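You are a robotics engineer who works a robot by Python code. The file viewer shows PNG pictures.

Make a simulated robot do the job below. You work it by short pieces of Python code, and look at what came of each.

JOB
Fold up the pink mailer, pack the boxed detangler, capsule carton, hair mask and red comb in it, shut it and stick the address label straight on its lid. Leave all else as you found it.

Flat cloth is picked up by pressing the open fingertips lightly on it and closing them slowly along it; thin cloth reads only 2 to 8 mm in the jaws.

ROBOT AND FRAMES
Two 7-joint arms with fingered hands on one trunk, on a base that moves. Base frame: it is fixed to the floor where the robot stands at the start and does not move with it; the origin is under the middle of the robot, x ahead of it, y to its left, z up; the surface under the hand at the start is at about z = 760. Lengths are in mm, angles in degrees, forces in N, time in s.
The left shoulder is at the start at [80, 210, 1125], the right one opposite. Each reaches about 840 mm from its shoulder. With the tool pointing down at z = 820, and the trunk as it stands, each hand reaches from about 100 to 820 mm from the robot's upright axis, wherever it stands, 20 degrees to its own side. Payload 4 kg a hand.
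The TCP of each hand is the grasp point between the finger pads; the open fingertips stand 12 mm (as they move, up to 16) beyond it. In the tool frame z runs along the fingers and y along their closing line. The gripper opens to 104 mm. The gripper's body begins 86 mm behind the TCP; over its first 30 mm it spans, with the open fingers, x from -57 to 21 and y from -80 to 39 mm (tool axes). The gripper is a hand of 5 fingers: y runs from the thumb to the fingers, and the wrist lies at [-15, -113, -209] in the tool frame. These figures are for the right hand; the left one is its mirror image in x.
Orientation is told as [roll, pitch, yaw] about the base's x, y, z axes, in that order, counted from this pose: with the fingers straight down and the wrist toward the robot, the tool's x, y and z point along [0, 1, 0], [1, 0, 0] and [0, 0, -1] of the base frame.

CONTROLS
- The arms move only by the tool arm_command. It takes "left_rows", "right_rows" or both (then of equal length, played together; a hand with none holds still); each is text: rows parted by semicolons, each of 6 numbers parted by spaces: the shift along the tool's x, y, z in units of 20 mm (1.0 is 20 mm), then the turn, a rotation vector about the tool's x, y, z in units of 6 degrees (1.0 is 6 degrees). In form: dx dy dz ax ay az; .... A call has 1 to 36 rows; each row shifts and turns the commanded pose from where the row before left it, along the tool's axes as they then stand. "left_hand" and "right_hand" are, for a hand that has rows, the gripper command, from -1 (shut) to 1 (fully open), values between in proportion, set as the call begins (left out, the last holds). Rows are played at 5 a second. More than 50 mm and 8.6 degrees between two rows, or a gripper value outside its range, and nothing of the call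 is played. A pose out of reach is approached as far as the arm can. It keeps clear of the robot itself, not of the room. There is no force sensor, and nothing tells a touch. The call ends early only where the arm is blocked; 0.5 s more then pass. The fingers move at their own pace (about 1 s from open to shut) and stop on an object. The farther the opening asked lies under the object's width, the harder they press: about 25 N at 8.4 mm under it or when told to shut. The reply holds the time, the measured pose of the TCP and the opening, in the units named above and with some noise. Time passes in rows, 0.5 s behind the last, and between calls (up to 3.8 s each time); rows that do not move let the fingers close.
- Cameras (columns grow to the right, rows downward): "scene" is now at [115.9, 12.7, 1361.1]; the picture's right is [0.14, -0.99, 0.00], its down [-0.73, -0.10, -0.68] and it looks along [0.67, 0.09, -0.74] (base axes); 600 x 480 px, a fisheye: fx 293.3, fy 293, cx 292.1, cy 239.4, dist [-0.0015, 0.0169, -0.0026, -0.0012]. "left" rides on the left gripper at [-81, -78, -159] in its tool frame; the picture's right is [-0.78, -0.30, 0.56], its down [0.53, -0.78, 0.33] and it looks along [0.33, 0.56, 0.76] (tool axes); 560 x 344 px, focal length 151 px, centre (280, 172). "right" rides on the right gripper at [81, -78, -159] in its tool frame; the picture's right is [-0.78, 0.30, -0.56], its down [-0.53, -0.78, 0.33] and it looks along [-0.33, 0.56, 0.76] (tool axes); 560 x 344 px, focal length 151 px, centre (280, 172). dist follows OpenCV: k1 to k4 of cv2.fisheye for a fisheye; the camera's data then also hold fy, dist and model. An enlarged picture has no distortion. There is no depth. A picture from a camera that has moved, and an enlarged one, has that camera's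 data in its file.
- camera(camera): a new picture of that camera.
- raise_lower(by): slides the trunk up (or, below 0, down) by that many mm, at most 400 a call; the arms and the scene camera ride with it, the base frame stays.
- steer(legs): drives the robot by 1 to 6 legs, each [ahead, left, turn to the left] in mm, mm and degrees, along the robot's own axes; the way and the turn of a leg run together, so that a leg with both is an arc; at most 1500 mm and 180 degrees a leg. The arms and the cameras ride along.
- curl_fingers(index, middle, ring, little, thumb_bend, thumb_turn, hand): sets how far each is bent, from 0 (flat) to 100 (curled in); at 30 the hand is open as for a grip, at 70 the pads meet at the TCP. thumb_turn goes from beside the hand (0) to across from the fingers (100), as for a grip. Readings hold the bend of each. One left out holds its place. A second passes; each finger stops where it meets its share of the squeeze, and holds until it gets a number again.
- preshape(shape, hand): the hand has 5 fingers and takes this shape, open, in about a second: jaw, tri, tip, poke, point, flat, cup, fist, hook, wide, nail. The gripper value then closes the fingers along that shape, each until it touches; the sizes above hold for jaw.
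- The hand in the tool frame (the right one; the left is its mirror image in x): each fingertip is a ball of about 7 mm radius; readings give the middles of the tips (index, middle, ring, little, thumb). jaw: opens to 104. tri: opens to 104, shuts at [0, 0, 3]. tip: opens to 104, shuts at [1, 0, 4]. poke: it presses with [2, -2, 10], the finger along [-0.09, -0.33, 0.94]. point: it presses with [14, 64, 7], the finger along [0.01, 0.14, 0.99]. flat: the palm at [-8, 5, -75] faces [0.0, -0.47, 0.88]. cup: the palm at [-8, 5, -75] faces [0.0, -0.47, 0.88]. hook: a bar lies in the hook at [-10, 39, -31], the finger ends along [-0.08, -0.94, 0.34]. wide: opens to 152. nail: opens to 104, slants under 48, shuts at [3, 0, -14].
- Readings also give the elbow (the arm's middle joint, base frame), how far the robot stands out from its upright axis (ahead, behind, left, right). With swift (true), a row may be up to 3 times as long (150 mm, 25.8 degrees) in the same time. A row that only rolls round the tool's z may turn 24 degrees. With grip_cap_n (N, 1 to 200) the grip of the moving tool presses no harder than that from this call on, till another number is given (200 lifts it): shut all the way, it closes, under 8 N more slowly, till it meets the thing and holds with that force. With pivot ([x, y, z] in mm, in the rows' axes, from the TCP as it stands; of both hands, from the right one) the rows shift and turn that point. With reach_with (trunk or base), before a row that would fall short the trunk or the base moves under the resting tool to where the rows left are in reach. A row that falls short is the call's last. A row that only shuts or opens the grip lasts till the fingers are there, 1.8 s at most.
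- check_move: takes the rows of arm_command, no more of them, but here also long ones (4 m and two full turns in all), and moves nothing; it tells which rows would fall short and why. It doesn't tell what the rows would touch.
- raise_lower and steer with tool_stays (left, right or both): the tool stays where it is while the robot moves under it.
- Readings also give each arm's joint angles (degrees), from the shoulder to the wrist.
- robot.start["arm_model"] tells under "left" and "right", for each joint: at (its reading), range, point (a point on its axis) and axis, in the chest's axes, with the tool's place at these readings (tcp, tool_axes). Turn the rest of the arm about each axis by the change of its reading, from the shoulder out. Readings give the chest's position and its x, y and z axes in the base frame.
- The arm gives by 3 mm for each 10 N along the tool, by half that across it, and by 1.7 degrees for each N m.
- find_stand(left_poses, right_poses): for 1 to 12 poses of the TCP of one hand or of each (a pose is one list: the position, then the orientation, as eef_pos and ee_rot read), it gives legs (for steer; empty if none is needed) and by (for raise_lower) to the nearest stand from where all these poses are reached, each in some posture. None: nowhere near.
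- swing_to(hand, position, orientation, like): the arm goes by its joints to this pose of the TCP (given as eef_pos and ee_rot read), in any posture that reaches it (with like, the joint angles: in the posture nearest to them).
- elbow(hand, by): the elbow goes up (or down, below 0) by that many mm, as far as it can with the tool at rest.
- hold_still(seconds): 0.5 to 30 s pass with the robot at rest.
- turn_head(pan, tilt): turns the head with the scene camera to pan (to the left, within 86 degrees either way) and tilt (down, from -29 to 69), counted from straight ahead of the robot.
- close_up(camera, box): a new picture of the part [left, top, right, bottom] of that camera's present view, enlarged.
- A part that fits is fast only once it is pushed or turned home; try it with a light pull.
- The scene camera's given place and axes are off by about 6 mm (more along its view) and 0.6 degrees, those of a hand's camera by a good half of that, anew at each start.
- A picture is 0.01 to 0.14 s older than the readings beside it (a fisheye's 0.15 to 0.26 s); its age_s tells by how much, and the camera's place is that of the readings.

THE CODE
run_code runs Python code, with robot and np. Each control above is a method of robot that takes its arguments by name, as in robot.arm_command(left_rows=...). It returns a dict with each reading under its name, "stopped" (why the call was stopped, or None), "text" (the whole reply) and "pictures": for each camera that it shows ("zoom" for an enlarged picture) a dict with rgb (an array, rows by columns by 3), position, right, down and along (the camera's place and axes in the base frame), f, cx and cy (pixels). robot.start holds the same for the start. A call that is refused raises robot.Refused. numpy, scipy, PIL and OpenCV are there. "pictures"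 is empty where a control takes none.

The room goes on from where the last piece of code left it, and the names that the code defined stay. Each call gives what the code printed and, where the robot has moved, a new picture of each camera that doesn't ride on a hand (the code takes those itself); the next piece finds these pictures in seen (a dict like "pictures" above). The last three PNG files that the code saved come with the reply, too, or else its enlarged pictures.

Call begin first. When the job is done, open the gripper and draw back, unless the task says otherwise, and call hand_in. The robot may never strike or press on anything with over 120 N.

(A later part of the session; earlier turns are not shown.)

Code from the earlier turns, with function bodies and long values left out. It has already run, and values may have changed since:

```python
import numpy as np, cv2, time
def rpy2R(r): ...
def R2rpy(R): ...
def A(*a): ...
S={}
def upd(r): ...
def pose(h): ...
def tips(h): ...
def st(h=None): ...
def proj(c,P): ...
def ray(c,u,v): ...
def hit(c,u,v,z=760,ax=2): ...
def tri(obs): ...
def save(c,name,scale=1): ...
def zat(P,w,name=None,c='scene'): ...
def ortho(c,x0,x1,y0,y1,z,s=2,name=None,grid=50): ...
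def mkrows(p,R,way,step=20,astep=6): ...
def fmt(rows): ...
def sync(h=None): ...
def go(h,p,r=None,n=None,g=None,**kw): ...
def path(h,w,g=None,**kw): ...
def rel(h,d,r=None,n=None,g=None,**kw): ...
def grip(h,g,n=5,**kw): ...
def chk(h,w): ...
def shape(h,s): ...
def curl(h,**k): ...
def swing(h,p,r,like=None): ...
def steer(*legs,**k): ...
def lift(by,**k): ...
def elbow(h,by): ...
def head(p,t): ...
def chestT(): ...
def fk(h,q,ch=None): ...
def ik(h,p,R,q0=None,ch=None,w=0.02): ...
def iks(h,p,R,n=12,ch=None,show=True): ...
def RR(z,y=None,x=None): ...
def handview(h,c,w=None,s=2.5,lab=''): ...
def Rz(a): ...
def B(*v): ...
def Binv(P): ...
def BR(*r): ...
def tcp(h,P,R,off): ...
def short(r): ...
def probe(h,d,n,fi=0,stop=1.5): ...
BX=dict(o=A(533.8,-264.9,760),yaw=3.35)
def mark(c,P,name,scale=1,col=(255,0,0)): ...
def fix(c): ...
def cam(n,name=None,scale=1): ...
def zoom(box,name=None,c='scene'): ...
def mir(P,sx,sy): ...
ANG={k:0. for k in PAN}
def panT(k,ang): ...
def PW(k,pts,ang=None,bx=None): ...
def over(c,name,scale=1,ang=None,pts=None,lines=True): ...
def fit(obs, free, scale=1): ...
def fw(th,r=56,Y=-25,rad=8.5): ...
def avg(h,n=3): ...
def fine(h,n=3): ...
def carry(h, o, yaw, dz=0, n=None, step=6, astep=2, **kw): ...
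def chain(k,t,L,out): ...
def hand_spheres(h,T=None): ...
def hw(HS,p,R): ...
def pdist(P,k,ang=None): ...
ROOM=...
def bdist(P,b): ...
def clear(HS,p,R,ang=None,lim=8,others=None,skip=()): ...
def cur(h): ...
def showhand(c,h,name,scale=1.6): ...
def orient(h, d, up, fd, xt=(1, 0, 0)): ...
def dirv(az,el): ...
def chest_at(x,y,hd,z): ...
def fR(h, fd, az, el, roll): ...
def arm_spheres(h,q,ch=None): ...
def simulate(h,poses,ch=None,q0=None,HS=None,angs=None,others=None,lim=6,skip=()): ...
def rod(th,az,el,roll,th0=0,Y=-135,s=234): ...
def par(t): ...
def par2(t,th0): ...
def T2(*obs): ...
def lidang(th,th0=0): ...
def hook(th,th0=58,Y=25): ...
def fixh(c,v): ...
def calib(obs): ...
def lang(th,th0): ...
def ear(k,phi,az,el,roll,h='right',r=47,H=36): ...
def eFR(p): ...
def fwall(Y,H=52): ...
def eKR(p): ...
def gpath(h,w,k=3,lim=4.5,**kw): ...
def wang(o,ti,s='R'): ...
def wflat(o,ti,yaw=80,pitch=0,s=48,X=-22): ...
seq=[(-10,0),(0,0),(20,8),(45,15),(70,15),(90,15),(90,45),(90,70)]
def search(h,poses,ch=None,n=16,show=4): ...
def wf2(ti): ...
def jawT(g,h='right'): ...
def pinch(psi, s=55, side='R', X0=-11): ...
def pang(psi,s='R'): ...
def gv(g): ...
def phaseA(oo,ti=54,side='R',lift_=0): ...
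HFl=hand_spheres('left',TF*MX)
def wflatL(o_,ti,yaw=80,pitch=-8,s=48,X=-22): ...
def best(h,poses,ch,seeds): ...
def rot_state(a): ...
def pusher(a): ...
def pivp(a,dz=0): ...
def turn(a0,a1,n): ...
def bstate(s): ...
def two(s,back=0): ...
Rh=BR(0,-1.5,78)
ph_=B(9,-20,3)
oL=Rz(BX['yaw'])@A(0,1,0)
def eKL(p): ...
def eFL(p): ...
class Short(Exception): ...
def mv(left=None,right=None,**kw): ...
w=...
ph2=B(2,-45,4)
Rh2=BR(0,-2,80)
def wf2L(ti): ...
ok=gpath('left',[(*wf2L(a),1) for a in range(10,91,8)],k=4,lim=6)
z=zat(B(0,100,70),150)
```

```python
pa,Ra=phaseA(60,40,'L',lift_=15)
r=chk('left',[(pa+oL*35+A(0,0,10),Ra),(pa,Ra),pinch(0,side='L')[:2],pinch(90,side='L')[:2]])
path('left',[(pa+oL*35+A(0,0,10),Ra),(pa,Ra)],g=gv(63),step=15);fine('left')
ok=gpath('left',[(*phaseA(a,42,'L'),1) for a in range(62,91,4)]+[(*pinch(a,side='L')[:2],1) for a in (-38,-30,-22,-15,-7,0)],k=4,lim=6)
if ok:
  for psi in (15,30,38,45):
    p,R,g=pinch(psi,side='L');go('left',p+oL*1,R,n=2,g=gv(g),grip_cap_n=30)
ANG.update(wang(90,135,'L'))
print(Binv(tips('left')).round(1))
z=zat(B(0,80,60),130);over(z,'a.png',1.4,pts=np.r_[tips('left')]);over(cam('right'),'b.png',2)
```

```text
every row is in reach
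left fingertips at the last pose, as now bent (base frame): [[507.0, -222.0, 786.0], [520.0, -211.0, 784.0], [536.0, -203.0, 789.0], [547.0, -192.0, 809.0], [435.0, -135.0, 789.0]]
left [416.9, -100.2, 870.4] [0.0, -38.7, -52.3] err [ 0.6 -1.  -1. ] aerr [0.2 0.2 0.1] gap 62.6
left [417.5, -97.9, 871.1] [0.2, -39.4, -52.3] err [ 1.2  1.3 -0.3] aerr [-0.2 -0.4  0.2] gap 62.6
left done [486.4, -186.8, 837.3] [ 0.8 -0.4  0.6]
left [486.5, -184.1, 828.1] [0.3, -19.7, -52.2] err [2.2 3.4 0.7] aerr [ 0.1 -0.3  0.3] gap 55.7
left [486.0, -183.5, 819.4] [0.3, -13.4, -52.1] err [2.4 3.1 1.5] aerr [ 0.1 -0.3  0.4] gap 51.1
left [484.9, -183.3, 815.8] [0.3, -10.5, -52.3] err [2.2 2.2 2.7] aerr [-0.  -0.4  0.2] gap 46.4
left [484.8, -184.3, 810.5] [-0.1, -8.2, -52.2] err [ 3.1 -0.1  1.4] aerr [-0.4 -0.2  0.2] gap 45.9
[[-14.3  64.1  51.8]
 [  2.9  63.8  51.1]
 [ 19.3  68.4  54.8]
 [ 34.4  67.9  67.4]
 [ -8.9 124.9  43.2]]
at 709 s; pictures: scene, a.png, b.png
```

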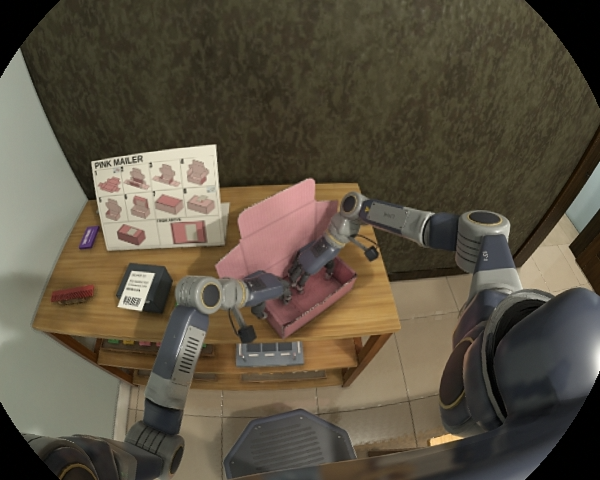

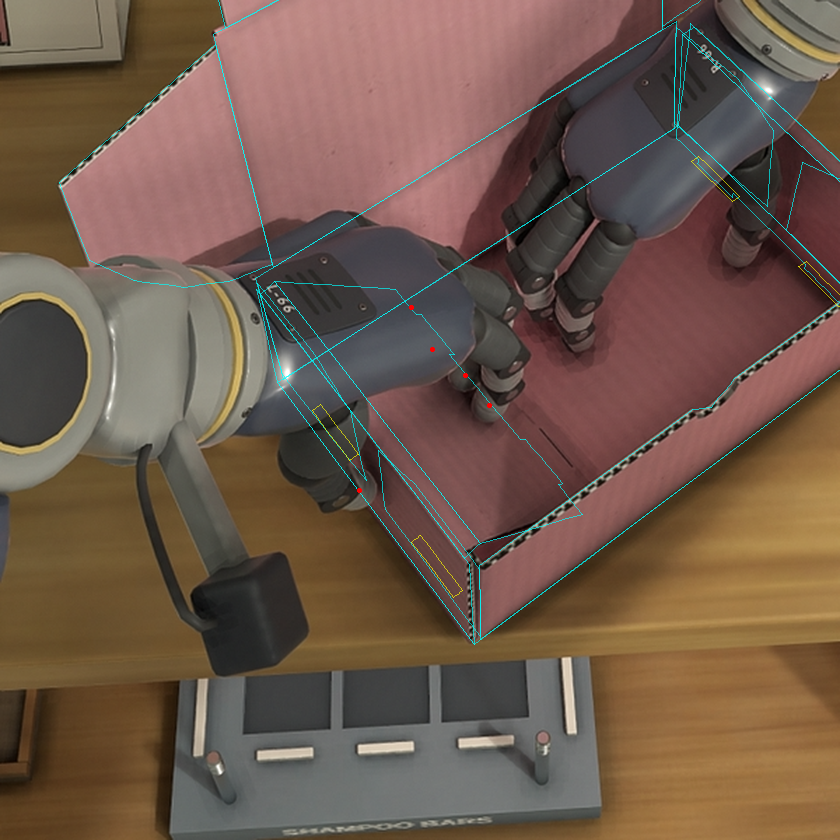

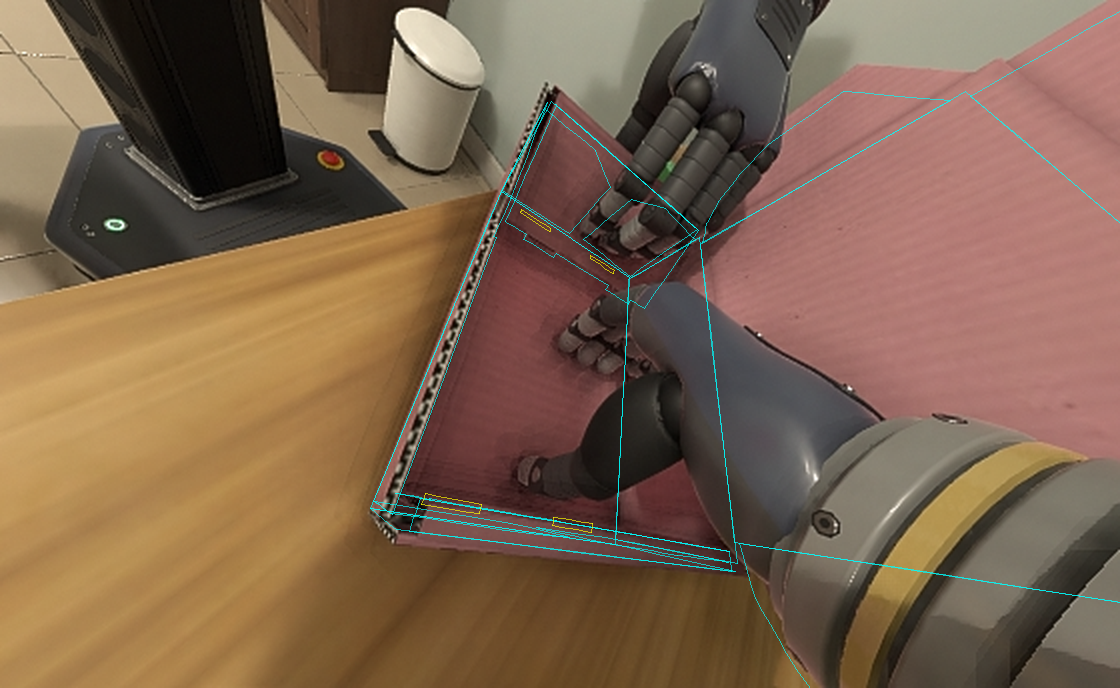

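```python
for psi in (52,60,66,72):
    p,R,g=pinch(psi,side='L');go('left',p+oL*1+A(0,0,-1),R,n=2,g=gv(g),quiet=True,grip_cap_n=30);print(psi,round(g,1),S['left_finger_gap'],Binv(tips('left'))[[0,1,2,4]].round(1).tolist())
p,R,g=pinch(84,side='L');p[2]=798
go('left',p+oL*1.5,R,n=2,g=gv(18))
for g in (13,9,5,0):
    grip('left',gv(g),n=2,grip_cap_n=30);print(g,Binv(tips('left'))[[0,1,2,4]].round(1).tolist())
zr=zoom([230,30,370,180],'b.png','right')
z=zat(B(0,80,60),130);over(z,'a.png',1.4,lines=False)
```

```text
52 40.8 40.0 [[-14.2, 72.1, 44.3], [2.9, 71.3, 45.8], [19.8, 74.1, 48.1], [-8.1, 123.8, 39.8]]
60 34.9 33.4 [[-14.2, 80.5, 40.7], [2.8, 78.9, 42.0], [19.0, 81.0, 44.4], [-8.9, 123.8, 40.2]]
66 30.1 29.0 [[-14.6, 87.2, 36.5], [2.5, 84.8, 36.6], [18.8, 85.6, 40.5], [-8.9, 123.5, 38.8]]
72 25.2 25.9 [[-14.0, 89.1, 33.3], [3.3, 87.2, 32.6], [21.0, 88.8, 36.2], [-7.5, 123.9, 37.5]]
left [477.1, -173.3, 799.0] [0.2, 3.9, -52.1] err [ 4.4 -0.8  1. ] aerr [-0.5 -0.6  0.3] gap 21.0
left [476.6, -173.0, 798.9] [0.1, 3.9, -52.1] err [ 3.9 -0.5  0.9] aerr [-0.5 -0.5  0.3] gap 19.2
13 [[-15.9, 93.2, 34.2], [3.1, 92.4, 34.5], [18.1, 92.9, 38.6], [-8.1, 122.2, 38.7]]
left [474.5, -172.0, 798.4] [0.0, 4.2, -52.1] err [1.8 0.5 0.4] aerr [-0.3 -0.3  0.3] gap 15.0
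9 [[-14.8, 98.4, 34.4], [1.6, 97.4, 35.0], [17.4, 98.6, 38.7], [-9.1, 121.8, 37.9]]
left [472.9, -170.9, 797.3] [-0.1, 4.5, -52.3] err [ 0.2  1.6 -0.7] aerr [-0.2  0.   0.1] gap 13.2
5 [[-15.7, 103.3, 34.8], [1.4, 102.0, 35.1], [17.9, 102.7, 37.9], [-9.8, 121.9, 37.2]]
left [473.2, -170.8, 797.4] [-0.1, 4.5, -52.3] err [ 0.5  1.7 -0.6] aerr [-0.2  0.   0.1] gap 12.6
0 [[-15.9, 102.6, 35.3], [1.7, 102.5, 33.7], [18.0, 102.5, 37.7], [-9.5, 121.8, 37.3]]
at 717 s; pictures: scene, b.png, a.png
```

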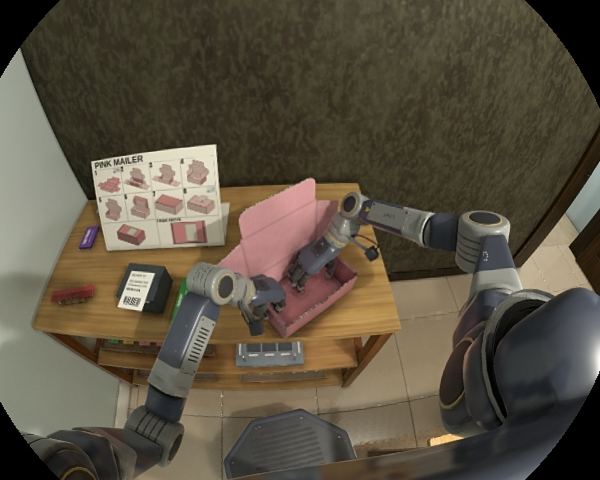

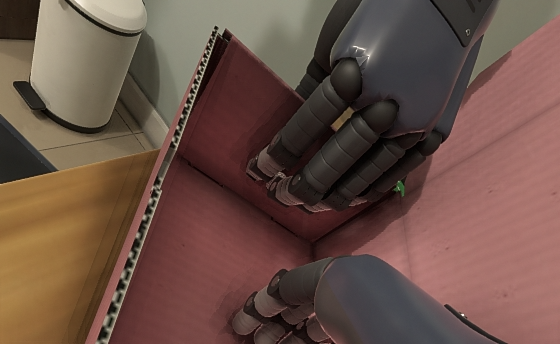

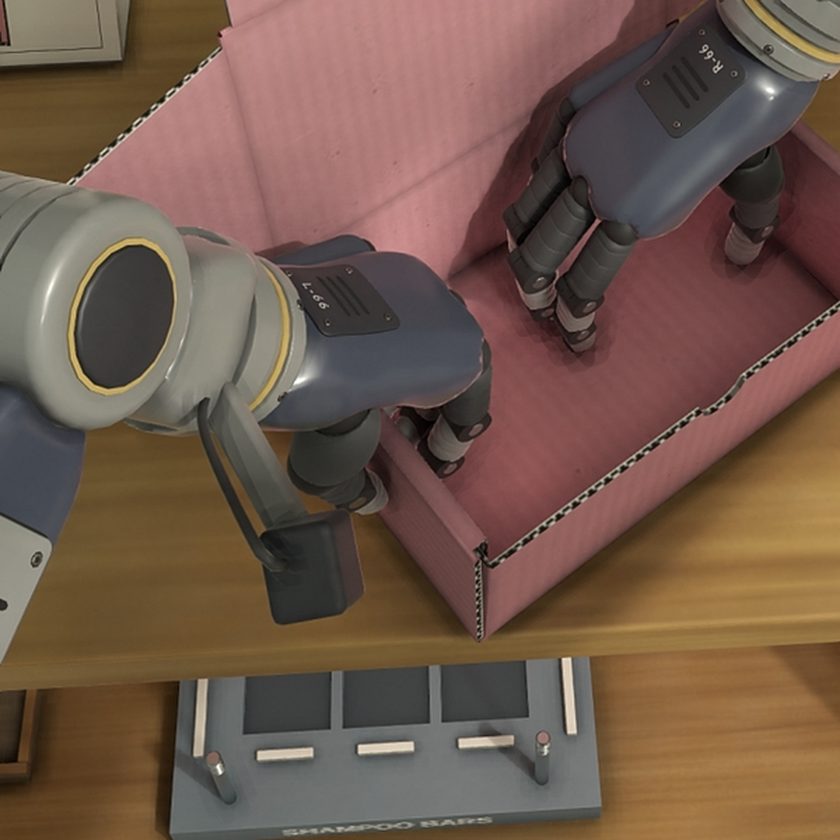

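```python
rel('left',[0,0,-3],n=2)
rel('left',[0,0,2],n=2)
for g in (16,24,36,50):
    grip('left',gv(g),n=2,quiet=True);
rel('left',[0,0,85])
go('left',B(-60,230,170),BR(0,-10,-70))
ANG.update(oL=90,tL=90,iL=90,eKL=90,eFL=90)
zr=zoom([230,30,370,180],None,'right');save(zr,'b.png',1.8)
z=zat(B(0,0,70),220);over(z,'a.png',1.6,lines=False)
```

```text
left [474.4, -171.3, 797.7] [-0.1, 4.1, -52.2] err [1.7 1.2 2.7] aerr [-0.5 -0.2  0.2] gap 12.5
left [474.6, -171.1, 797.9] [-0.2, 4.4, -52.3] err [1.9 1.4 0.9] aerr [-0.3  0.   0.1] gap 12.3
left [476.6, -172.2, 883.2] [0.1, 4.1, -52.0] err [3.9 0.3 1.2] aerr [-0.4 -0.4  0.4] gap 49.6
left [364.3, -108.4, 930.7] [0.1, -10.4, -32.5] err [2.7 0.1 0.7] aerr [-0.1 -0.4 -0.1] gap 49.6
at 725 s; pictures: scene, b.png, a.png
```

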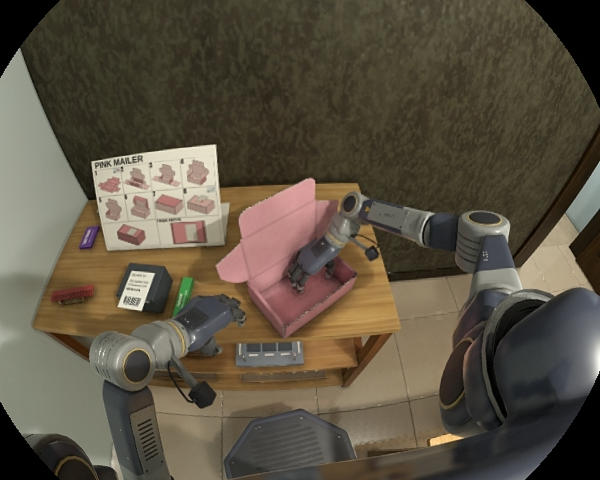

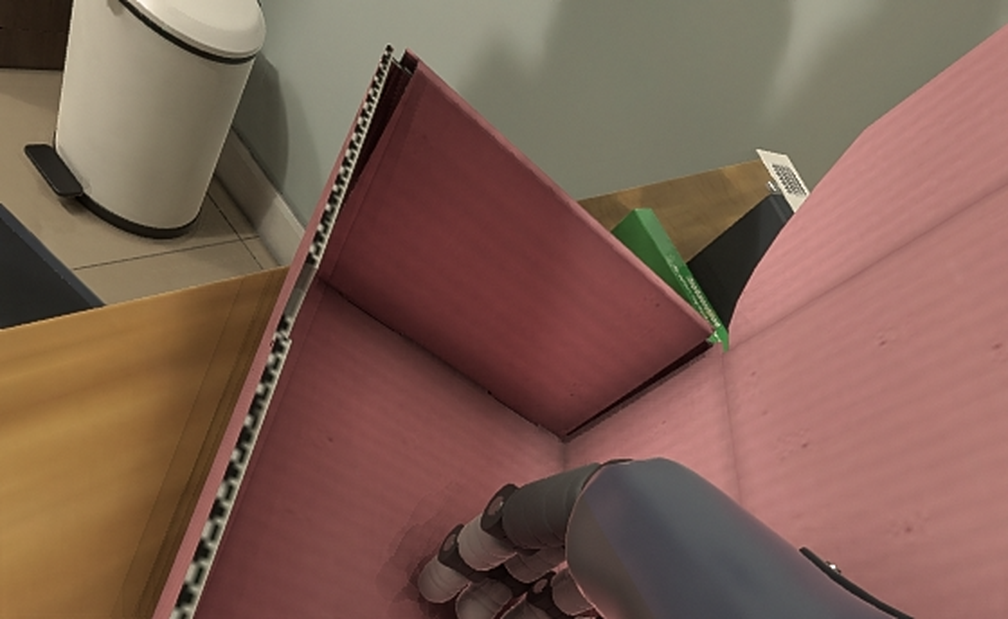

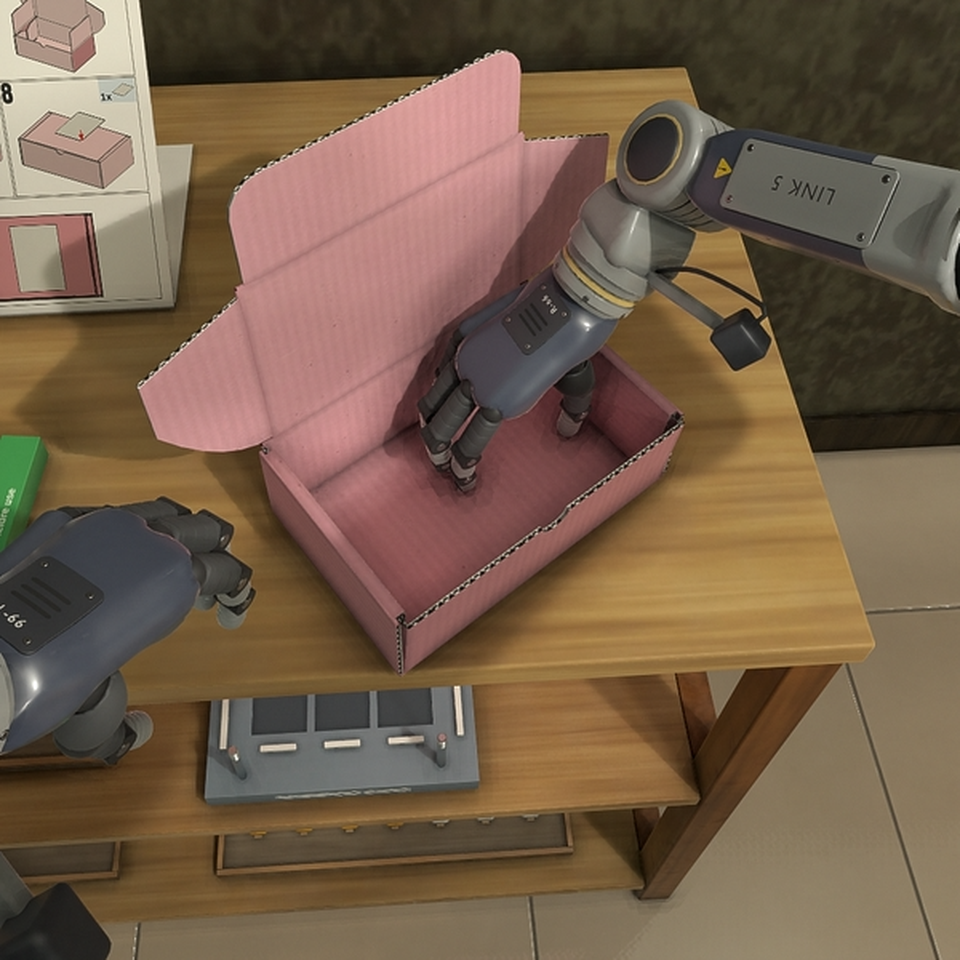

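```python
go('right',ph2+A(0,0,130),Rh2)
def sides(dz=0): return (B(-13,113,52+dz),BR(0,0,-90)),(B(-13,-113,52+dz),BR(0,0,90))
L,Rr=sides(75)
r=chk('right',[Rr,sides()[1]]);r=chk('left',[L,sides()[0]])
mv(left=[L],right=[Rr],lh=gv(40),rh=gv(40));fine('right',2);fine('left',2)
L,Rr=sides();mv(left=[L],right=[Rr])
mv(left=[(*L,5)],right=[(*Rr,5)],lh=-1,rh=-1,grip_cap_n=10)
b0=dict(o=BX['o'].copy(),yaw=BX['yaw']);wl=[];wr=[]
for s in np.linspace(0,1,21)[1:]:
    BX.update(o=b0['o']+(A(538,-205,760)-b0['o'])*s,yaw=b0['yaw']+(3.4-b0['yaw'])*s);L,Rr=sides(2);wl.append((*L,1));wr.append((*Rr,1))
mv(left=wl,right=wr)
L,Rr=sides();mv(left=[L],right=[Rr])
mv(left=[(*L,4)],right=[(*Rr,4)],lh=gv(40),rh=gv(40))
L,Rr=sides(80);mv(left=[L],right=[Rr])
z=zat(B(0,0,70),240);over(z,'a.png',1.6)
```

```text
right [579.3, -285.0, 895.5] [0.1, -1.7, 117.6] err [0.8 3.6 1.5] aerr [-0.3 -0.1  0. ] gap 73.2
every row is in reach
right fingertips at the last pose, as now bent (base frame): [[578.0, -319.0, 810.0], [592.0, -309.0, 810.0], [604.0, -298.0, 813.0], [616.0, -287.0, 827.0], [636.0, -384.0, 811.0]]
every row is in reach
left fingertips at the last pose, as now bent (base frame): [[487.0, -201.0, 809.0], [501.0, -191.0, 809.0], [515.0, -181.0, 813.0], [527.0, -173.0, 825.0], [453.0, -145.0, 810.0]]
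left [474.2, -173.1, 887.8] [0.2, -0.1, -52.3] err [ 4.  -0.6  0.8] aerr [ 0.  -0.2  0.1] gap 39.2
right [609.0, -347.7, 889.0] [0.1, -0.1, 127.7] err [0.9 3.9 2. ] aerr [0.  0.1 0.1] gap 40.5
right [608.3, -353.7, 886.9] [0.0, 0.1, 127.6] err [ 0.2 -2.1 -0.1] aerr [-0.1 -0.1  0. ] gap 40.5
left [469.1, -172.4, 886.0] [0.2, -0.1, -52.3] err [-1.1  0.1 -1. ] aerr [ 0.  -0.2  0.1] gap 39.2
left [467.8, -172.6, 812.4] [0.2, -0.1, -52.3] err [-2.4 -0.1  0.4] aerr [ 0.  -0.2  0.1] gap 39.4
right [607.3, -352.8, 812.4] [0.0, 0.1, 127.7] err [-0.8 -1.2  0.4] aerr [-0.1 -0.1  0.1] gap 40.5
left [467.8, -172.9, 812.2] [-0.2, -0.4, -52.8] err [-2.4 -0.4  0.2] aerr [-0.4 -0.1 -0.4] gap 8.7
right [607.3, -352.1, 813.1] [0.0, 0.0, 128.0] err [-0.8 -0.5  1.1] aerr [-0.  -0.   0.4] gap 5.5
left [514.7, -93.2, 813.7] [-0.1, -0.1, -87.1] err [-3.6 -0.2 -0.3] aerr [-0.1  0.1 -0.5] gap 8.6
right [531.5, -319.0, 814.6] [-0.1, 0.0, 93.7] err [-0.2 -0.4  0.6] aerr [ 0.  -0.1  0.3] gap 5.6
left [516.1, -92.3, 812.5] [0.0, -0.1, -87.1] err [-2.2  0.7  0.5] aerr [-0.1 -0.  -0.5] gap 8.1
right [530.6, -318.4, 812.6] [-0.1, -0.1, 93.7] err [-1.1  0.2  0.6] aerr [ 0.1 -0.1  0.3] gap 5.6
left [516.8, -92.7, 813.1] [-0.1, -0.2, -86.6] err [-1.5  0.3  1.1] aerr [-0.2  0.1 -0. ] gap 40.3
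right [531.1, -318.7, 812.3] [0.1, -0.1, 93.5] err [-0.6 -0.1  0.3] aerr [0.1 0.1 0.1] gap 38.7
left [515.0, -92.7, 891.6] [-0.1, -0.2, -86.6] err [-3.3  0.3 -0.4] aerr [-0.2  0.1 -0. ] gap 40.3
right [531.0, -319.9, 890.0] [0.0, -0.1, 93.5] err [-0.7 -1.3 -2. ] aerr [0.1 0.  0.1] gap 38.7
at 746 s; pictures: scene, a.png
```

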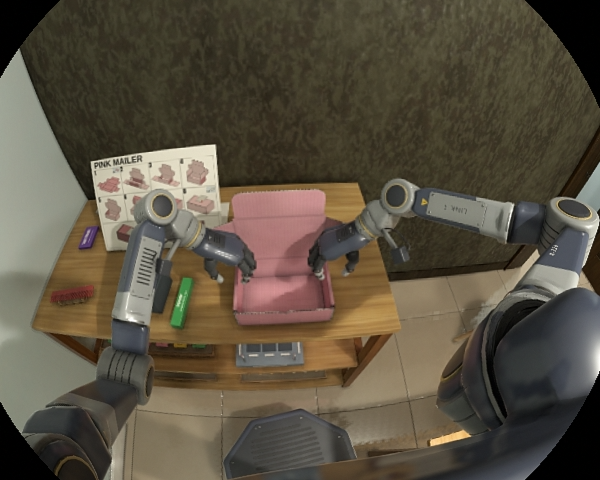

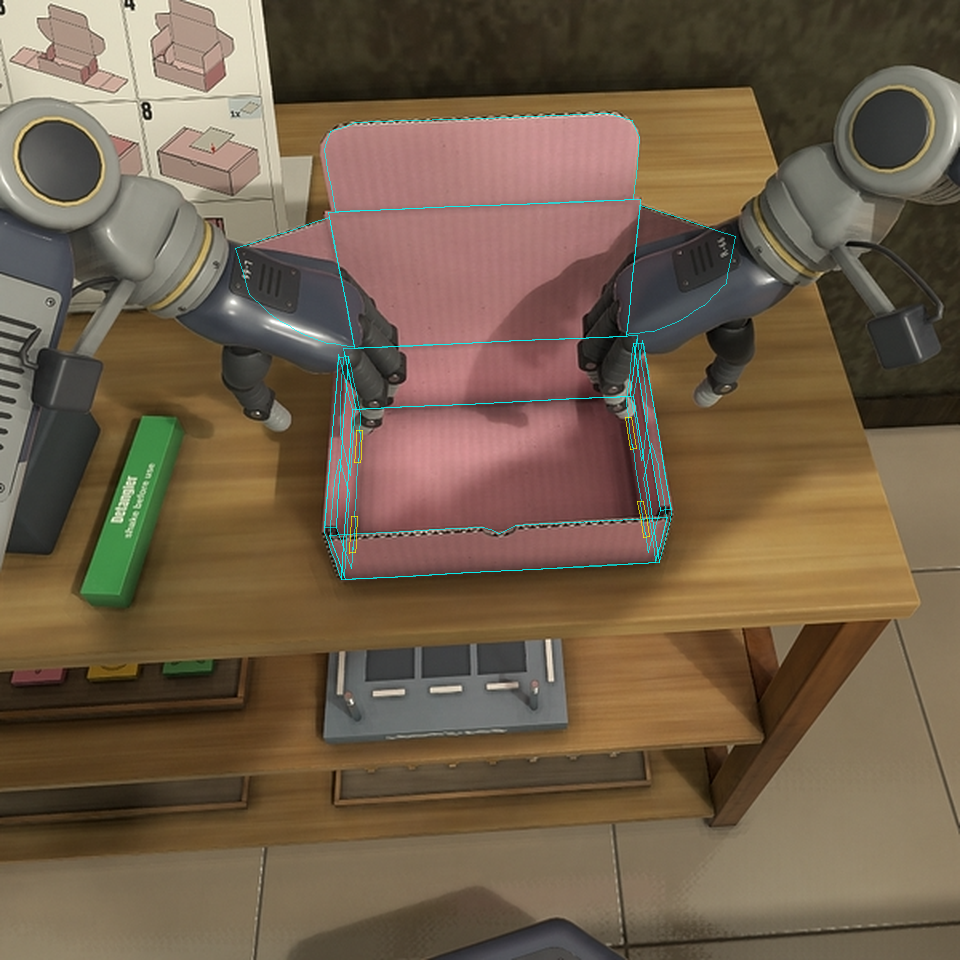

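```python
mv(left=[(B(-60,170,170),BR(0,0,-60)),(A(360,60,1000),rpy2R([0,-10,-10]))],right=[(B(-60,-170,170),BR(0,0,70)),(A(400,-450,960),rpy2R([0,-10,60]))],step=25)
print('bin',hit(zr,160/1.8,230/1.8,0).round(0),hit(zr,40/1.8,170/1.8,0).round(0),'skirting',hit(zr,250/1.8,215/1.8,0).round(0))
swing('right',[340,-380,980],[0,-15,10],like=[10,10,0,120,10,-100,0])
z=zat(A(520,130,790),150,'a.png')
cl=cam('left','b.png',1.8)
```

```text
>> right hand out of reach, approached as far as the arm can: row 9 (row 9: joint 1, 6 at its end (1 is at the shoulder); short by 19.0 mm and 3.0 degrees)
left [412.1, 14.2, 963.6] [0.8, -5.2, -33.4] err [ 52.1 -45.8 -36.4] aerr [  2.5   4.2 -23.3] gap 40.3
right [417.1, -440.5, 957.0] [-0.1, -8.3, 62.1] err [17.1  9.5 -3. ] aerr [-1.5  0.7  2.1] gap 38.5
Traceback (most recent call last):
  File "code109", line 2, in <module>
    mv(left=[(B(-60,170,170),BR(0,0,-60)),(A(360,60,1000),rpy2R([0,-10,-10]))],right=[(B(-60,-170,170),BR(0,0,70)),(A(400,-450,960),rpy2R([0,-10,60]))],step=25)
    ~~^^^^^^^^^^^^^^^^^^^^^^^^^^^^^^^^^^^^^^^^^^^^^^^^^^^^^^^^^^^^^^^^^^^^^^^^^^^^^^^^^^^^^^^^^^^^^^^^^^^^^^^^^^^^^^^^^^^^^^^^^^^^^^^^^^^^^^^^^^^^^^^^^^^^^^^^^^
  File "code95", line 9, in mv
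    raise Short('move fell short')
Short: move fell short
at 749 s; pictures: scene
```

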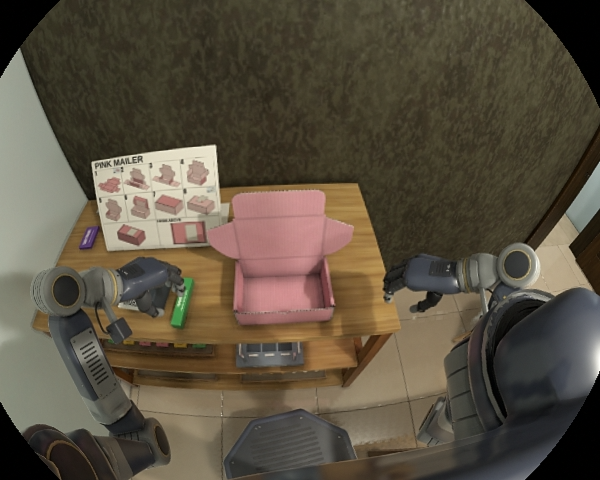

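```python
print('bin',hit(zr,160/1.8,230/1.8,0).round(0),hit(zr,40/1.8,170/1.8,0).round(0),'skirting',hit(zr,250/1.8,215/1.8,0).round(0))
st('right')
swing('right',[350,-400,980],[0,-20,15],like=[10,0,0,125,10,-90,0])
go('left',[380,130,1000],[0,-10,-10],step=25)
z=zat(A(520,130,790),150,'a.png')
cl=cam('left','b.png',1.8)
```

```text
bin [-245.  367.    0.] [-378.  220.    0.] skirting [-265.  595.    0.]
right [417.1, -440.5, 957.0] [-0.1, -8.3, 62.1] gap 38.5 q [106.6, 19.2, -55.2, 124.0, -106.7, 115.4, 126.2] elb [167.8, -497.8, 925.8]
t 749.1 stopped None base [53.5, -231.8, 15.0] chest [56.1, -231.5, 1215.0]
Traceback (most recent call last):
  File "code110", line 4, in <module>
    swing('right',[350,-400,980],[0,-20,15],like=[10,0,0,125,10,-90,0])
    ~~~~~^^^^^^^^^^^^^^^^^^^^^^^^^^^^^^^^^^^^^^^^^^^^^^^^^^^^^^^^^^^^^^
Refused: it found no way there; nothing moved
at 749 s; pictures: scene
```

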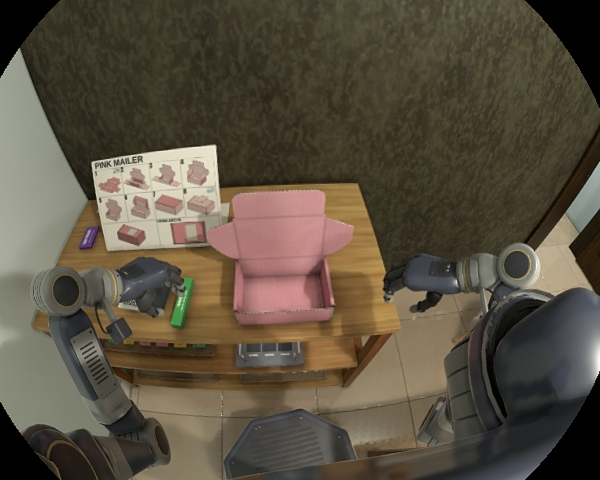

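```python
for qq in ([40,15,-20,110,-30,10,30],[20,10,0,110,0,-10,0],[60,20,-30,110,-60,30,70]):
    p,R,P=fk('right',qq);print(p.round(0),R2rpy(R).round(0),P[3].round(0))
go('right',[400,-470,990],[0,-25,45],step=25);st('right')
qq=[45,0,-10,100,-50,15,50];p,R,P=fk('right',qq);print(p.round(0),R2rpy(R).round(0),P[3].round(0))
```

```text
[ 673. -425. 1234.] [-123.  -80.  122.] [ 237. -446.  920.]
[ 701. -444. 1131.] [  0. -73.  -5.] [ 218. -417.  916.]
[ 646. -416. 1244.] [-106.  -69.  119.] [ 240. -483.  927.]
  >> right hand out of reach, approached as far as the arm can: row 1 (row 1: joint 1, 6 at its end (1 is at the shoulder); short by 11.0 mm and 5.0 degrees)
right [416.0, -441.5, 956.9] [-0.5, -8.4, 61.5] err [ 16.   28.5 -33.1] aerr [-13.6   9.6  16.2] gap 38.5
Traceback (most recent call last):
  File "code111", line 4, in <module>
    go('right',[400,-470,990],[0,-25,45],step=25);st('right')
    ~~^^^^^^^^^^^^^^^^^^^^^^^^^^^^^^^^^^^^^^^^^^^
  File "code95", line 9, in mv
    raise Short('move fell short')
Short: move fell short
at 750 s; pictures: scene
```

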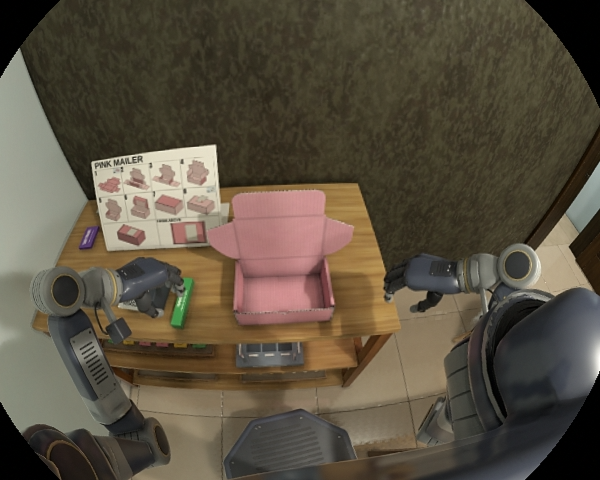

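```python
def jpath(h,qs,n=10,show=True):
    q0=A(S[h+'_joint angles']);out=[];pm,Rm=pose(h);p0,Rf0,_=fk(h,q0);HS=hand_spheres(h)
    for q1 in qs:
        q1=A(q1)
        for s in np.linspace(0,1,n+1)[1:]:
            q=q0+(q1-q0)*s;p,R,P=fk(h,q);out.append((p,R))
            if show: print(p.round(0),R2rpy(R).round(0),'elb',P[3].round(0),clear(HS,p,R,None,60))
        q0=q1
    return out
wj=jpath('right',[[75,15,-35,118,-80,60,90],[45,10,-10,112,-30,5,30],[25,5,0,120,0,-85,0]],5)
r=chk('right',wj)
```

```text
[ 463. -416.  988.] [-12. -20.  68.] elb [ 177. -498.  926.] []
[ 503. -393. 1028.] [-25. -30.  75.] elb [ 186. -493.  924.] []
[ 535. -376. 1074.] [-39. -39.  83.] elb [ 195. -487.  923.] []
[ 561. -370. 1121.] [-54. -46.  91.] elb [ 202. -481.  922.] []
[ 582. -374. 1165.] [-69. -53.  98.] elb [ 207. -474.  921.] []
[ 593. -398. 1214.] [-92. -58. 111.] elb [ 211. -465.  919.] []
[ 604. -435. 1245.] [-112.  -64.  120.] elb [ 213. -457.  918.] []
[ 617. -480. 1254.] [-128.  -70.  125.] elb [ 214. -449.  917.] []
[ 634. -524. 1238.] [-135.  -79.  124.] elb [ 214. -441.  917.] []
[ 651. -558. 1200.] [-73. -87.  55.] elb [ 213. -434.  916.] []
[ 661. -577. 1144.] [  4. -74. -27.] elb [ 209. -429.  915.] []
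[ 659. -574. 1075.] [  4. -56. -28.] elb [ 206. -425.  915.] []
[ 641. -549. 1006.] [  2. -39. -25.] elb [ 202. -421.  915.] []
[ 604. -509.  945.] [  0. -21. -18.] elb [ 197. -418.  914.] []
[ 548. -462.  900.] [  0.  -3. -10.] elb [ 192. -416.  914.] []
every row is in reach
right fingertips at the last pose, as now bent (base frame): [[576.0, -459.0, 897.0], [573.0, -476.0, 897.0], [571.0, -491.0, 901.0], [568.0, -507.0, 912.0], [520.0, -455.0, 895.0]]
at 750 s; pictures: scene
```

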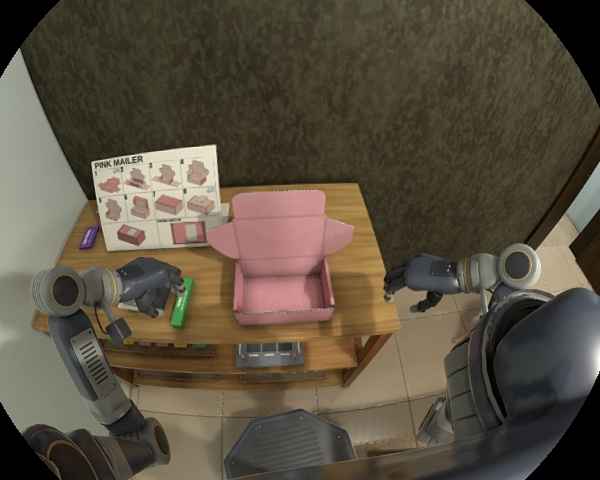

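```python
import inspect
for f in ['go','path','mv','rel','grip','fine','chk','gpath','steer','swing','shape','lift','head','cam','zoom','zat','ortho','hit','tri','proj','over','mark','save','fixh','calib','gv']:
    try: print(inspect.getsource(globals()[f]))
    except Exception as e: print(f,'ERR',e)
print(len(wj)); 
for p,R in [(w[0],w[1]) for w in wj]: print(np.round(p),np.round(R2rpy(R)))
```

```text
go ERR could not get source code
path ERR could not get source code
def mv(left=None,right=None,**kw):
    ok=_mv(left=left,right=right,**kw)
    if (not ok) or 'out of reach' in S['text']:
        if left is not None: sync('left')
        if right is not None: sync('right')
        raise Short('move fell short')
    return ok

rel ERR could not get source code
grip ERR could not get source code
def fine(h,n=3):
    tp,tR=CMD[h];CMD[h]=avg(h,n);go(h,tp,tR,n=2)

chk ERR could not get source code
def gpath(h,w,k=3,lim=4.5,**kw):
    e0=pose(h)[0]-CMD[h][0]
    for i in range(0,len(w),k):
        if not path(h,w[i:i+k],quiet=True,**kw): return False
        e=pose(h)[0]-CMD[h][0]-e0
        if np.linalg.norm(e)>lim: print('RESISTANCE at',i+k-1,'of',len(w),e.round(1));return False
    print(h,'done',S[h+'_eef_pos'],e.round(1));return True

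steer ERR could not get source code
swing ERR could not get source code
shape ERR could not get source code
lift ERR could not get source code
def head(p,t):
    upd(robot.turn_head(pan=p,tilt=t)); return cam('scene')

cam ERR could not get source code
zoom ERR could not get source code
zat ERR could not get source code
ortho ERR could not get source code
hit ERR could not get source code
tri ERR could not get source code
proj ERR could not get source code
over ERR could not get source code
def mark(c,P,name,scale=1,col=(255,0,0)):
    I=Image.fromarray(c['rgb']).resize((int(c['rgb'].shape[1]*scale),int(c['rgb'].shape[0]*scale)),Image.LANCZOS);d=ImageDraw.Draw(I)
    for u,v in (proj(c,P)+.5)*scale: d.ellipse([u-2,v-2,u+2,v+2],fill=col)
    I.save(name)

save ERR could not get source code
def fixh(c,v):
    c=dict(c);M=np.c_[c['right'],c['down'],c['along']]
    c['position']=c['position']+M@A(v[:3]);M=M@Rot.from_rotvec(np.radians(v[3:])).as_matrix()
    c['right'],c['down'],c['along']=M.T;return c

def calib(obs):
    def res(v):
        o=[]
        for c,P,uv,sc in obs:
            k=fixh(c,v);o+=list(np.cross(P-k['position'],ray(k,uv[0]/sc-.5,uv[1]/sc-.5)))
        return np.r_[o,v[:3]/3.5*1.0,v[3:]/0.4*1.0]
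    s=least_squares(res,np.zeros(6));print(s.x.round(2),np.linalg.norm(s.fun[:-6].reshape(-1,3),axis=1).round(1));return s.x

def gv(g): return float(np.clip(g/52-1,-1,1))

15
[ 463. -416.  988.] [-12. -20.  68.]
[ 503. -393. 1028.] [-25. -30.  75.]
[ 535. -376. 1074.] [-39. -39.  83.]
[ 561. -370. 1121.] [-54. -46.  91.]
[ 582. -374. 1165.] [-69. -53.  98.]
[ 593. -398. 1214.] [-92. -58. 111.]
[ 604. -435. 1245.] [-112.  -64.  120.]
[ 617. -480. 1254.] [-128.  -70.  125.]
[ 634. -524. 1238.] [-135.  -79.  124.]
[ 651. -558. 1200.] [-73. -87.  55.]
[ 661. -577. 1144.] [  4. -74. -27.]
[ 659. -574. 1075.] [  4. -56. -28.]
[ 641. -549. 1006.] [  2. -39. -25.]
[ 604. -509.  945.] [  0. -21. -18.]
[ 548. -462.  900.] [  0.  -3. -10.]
at 750 s; pictures: none, as the robot has not moved
```

```python
path('right',wj,step=30,astep=7); st()
```

```text
right [547.8, -457.5, 901.7] [0.4, -3.0, -9.8] err [-0.2  4.7  2. ] aerr [ 0.3 -0.   0.1] gap 38.5
left [412.5, 14.2, 963.2] [0.8, -5.1, -33.6] gap 40.3 q [19.8, 17.9, -12.3, 121.5, 38.9, -106.5, -33.8] elb [134.0, 38.8, 922.3]
right [547.8, -457.5, 901.7] [0.4, -3.0, -9.8] gap 38.5 q [42.1, 5.1, -18.2, 120.5, 0.9, -85.4, 2.0] elb [188.1, -424.4, 912.8]
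t 759.1 stopped None base [53.5, -231.8, 15.0] chest [56.5, -231.0, 1214.5]
at 759 s; pictures: scene
```

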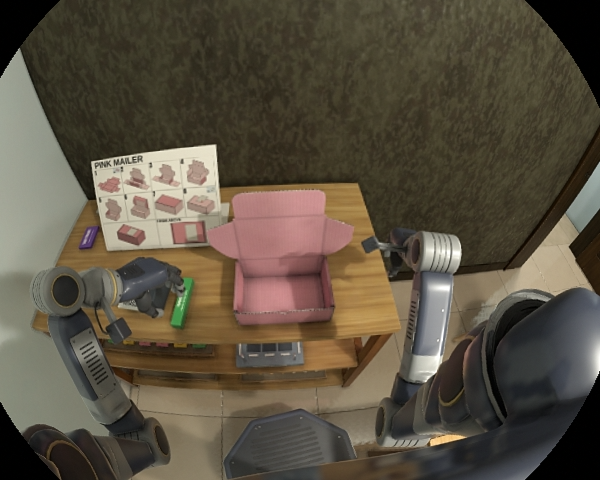

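```python
chk('right',[((380,-480,980),(0,0,10))]);chk('left',[((330,90,1020),(0,0,0))])
mv(left=[((340,90,1020),(0,0,0))],right=[((380,-480,980),(0,0,10))],step=30); st()
c=cam('scene')
z=zoom([85,135,235,260],'a.png')
```

```text
right hand would fall short: row 1 (row 1: joint 6 at its end (1 is at the shoulder); short by 32.0 mm and 3.0 degrees; the last pose is in reach with the trunk moved by 50.0 mm; with reach_with the robot looks for a place from which the rows are in reach)
right fingertips at the last pose, as now bent (base frame): [[405.0, -468.0, 976.0], [408.0, -485.0, 976.0], [412.0, -500.0, 980.0], [416.0, -516.0, 991.0], [352.0, -483.0, 977.0]]
every row is in reach
left fingertips at the last pose, as now bent (base frame): [[357.0, 81.0, 1017.0], [357.0, 98.0, 1017.0], [357.0, 115.0, 1021.0], [360.0, 129.0, 1033.0], [302.0, 87.0, 1018.0]]
  >> right hand out of reach, approached as far as the arm can: row 6 (row 6: joint 6 at its end (1 is at the shoulder); short by 5.0 mm and 1.0 degrees)
left [340.4, 88.6, 1021.0] [0.1, -0.2, -0.2] err [ 0.4 -1.4  1. ] aerr [ 0.1 -0.2 -0.2] gap 40.3
right [406.8, -477.6, 966.4] [0.3, -0.4, 6.8] err [ 26.8   2.4 -13.6] aerr [ 0.4 -0.4 -3.2] gap 38.5
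Traceback (most recent call last):
  File "code116", line 2, in <module>
    mv(left=[((340,90,1020),(0,0,0))],right=[((380,-480,980),(0,0,10))],step=30); st()
    ~~^^^^^^^^^^^^^^^^^^^^^^^^^^^^^^^^^^^^^^^^^^^^^^^^^^^^^^^^^^^^^^^^^^^^^^^^^^
  File "code95", line 9, in mv
    raise Short('move fell short')
Short: move fell short
at 762 s; pictures: scene
```

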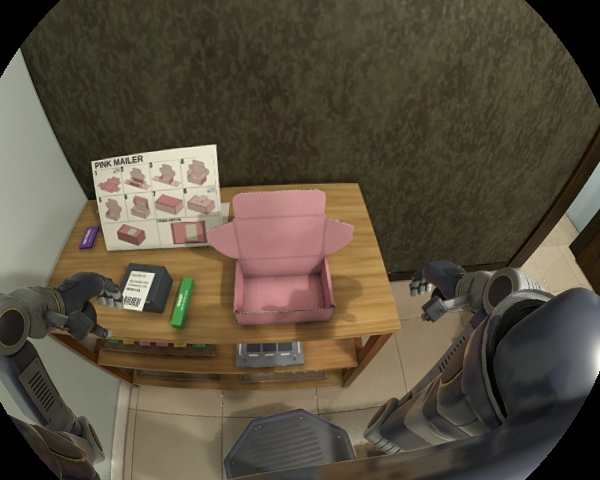

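```python
st()
z=zoom([85,135,235,260],'a.png')
z2=zat(A(515,68,780),90,'b.png')
c=cam('scene'); ortho(z2,420,620,-20,180,785,s=4,name='c.png',grid=20);
```

```text
left [340.4, 88.6, 1021.0] [0.1, -0.2, -0.2] gap 40.3 q [61.0, 34.9, -43.0, 136.3, 46.9, -115.2, 6.9] elb [101.0, 150.2, 958.9]
right [406.8, -477.6, 966.4] [0.3, -0.4, 6.8] gap 38.5 q [58.2, 2.2, -2.0, 144.0, 30.3, -115.8, -26.8] elb [178.9, -409.2, 915.3]
t 761.6 stopped None base [53.5, -231.8, 15.0] chest [54.4, -230.4, 1215.2]
at 762 s; pictures: a.png, b.png, c.png
```

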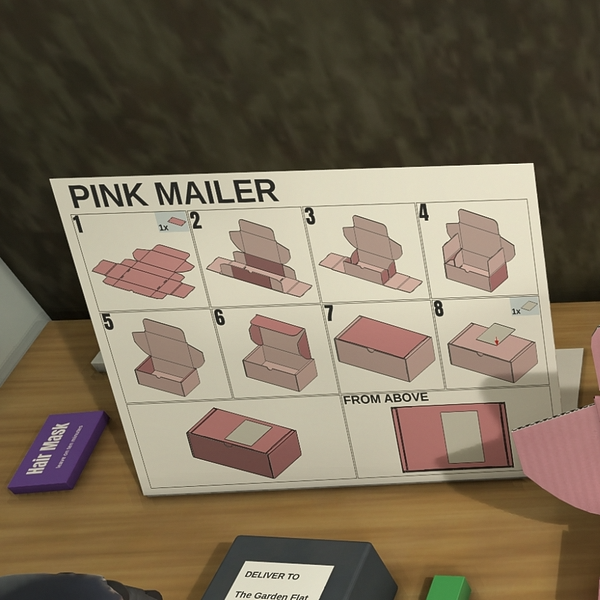

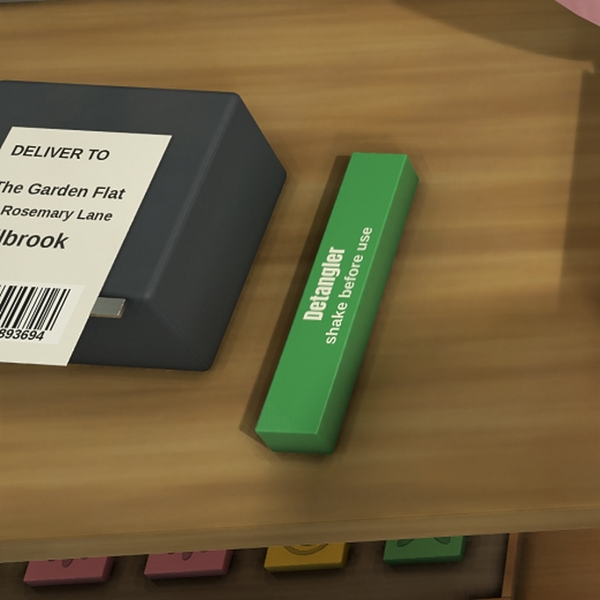

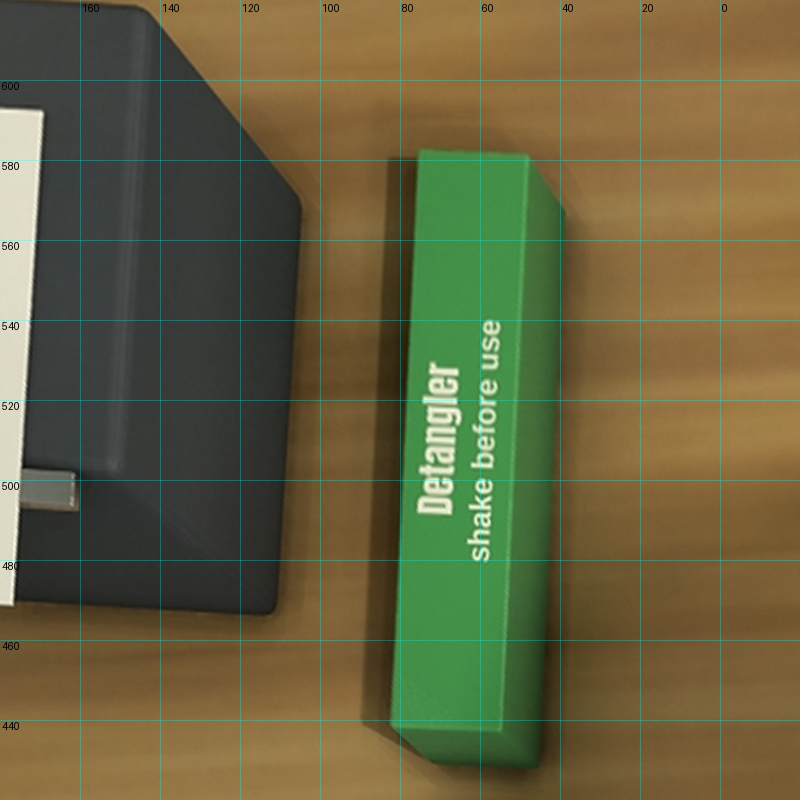

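```python
zD0=z2
c=head(30,42); save(c,'a.png',2); cL0=c
zH0=zat(A(750,520,775),70,'b.png')
print(ROOM)
```

```text
{'table': (array([713.,  65., 745.]), array([287., 552.,  15.]), 3.4), 'table2': (array([ -200., -1000.,   740.]), array([375., 455.,  20.]), 3.4), 'card': (array([805., 200., 910.]), array([100., 220., 150.]), 3.0), 'disp': (array([545., 195., 800.]), array([62., 65., 40.]), 0), 'det': (array([515.,  70., 772.]), array([78., 16., 12.]), 0)}
at 763 s; pictures: scene, a.png, b.png
```

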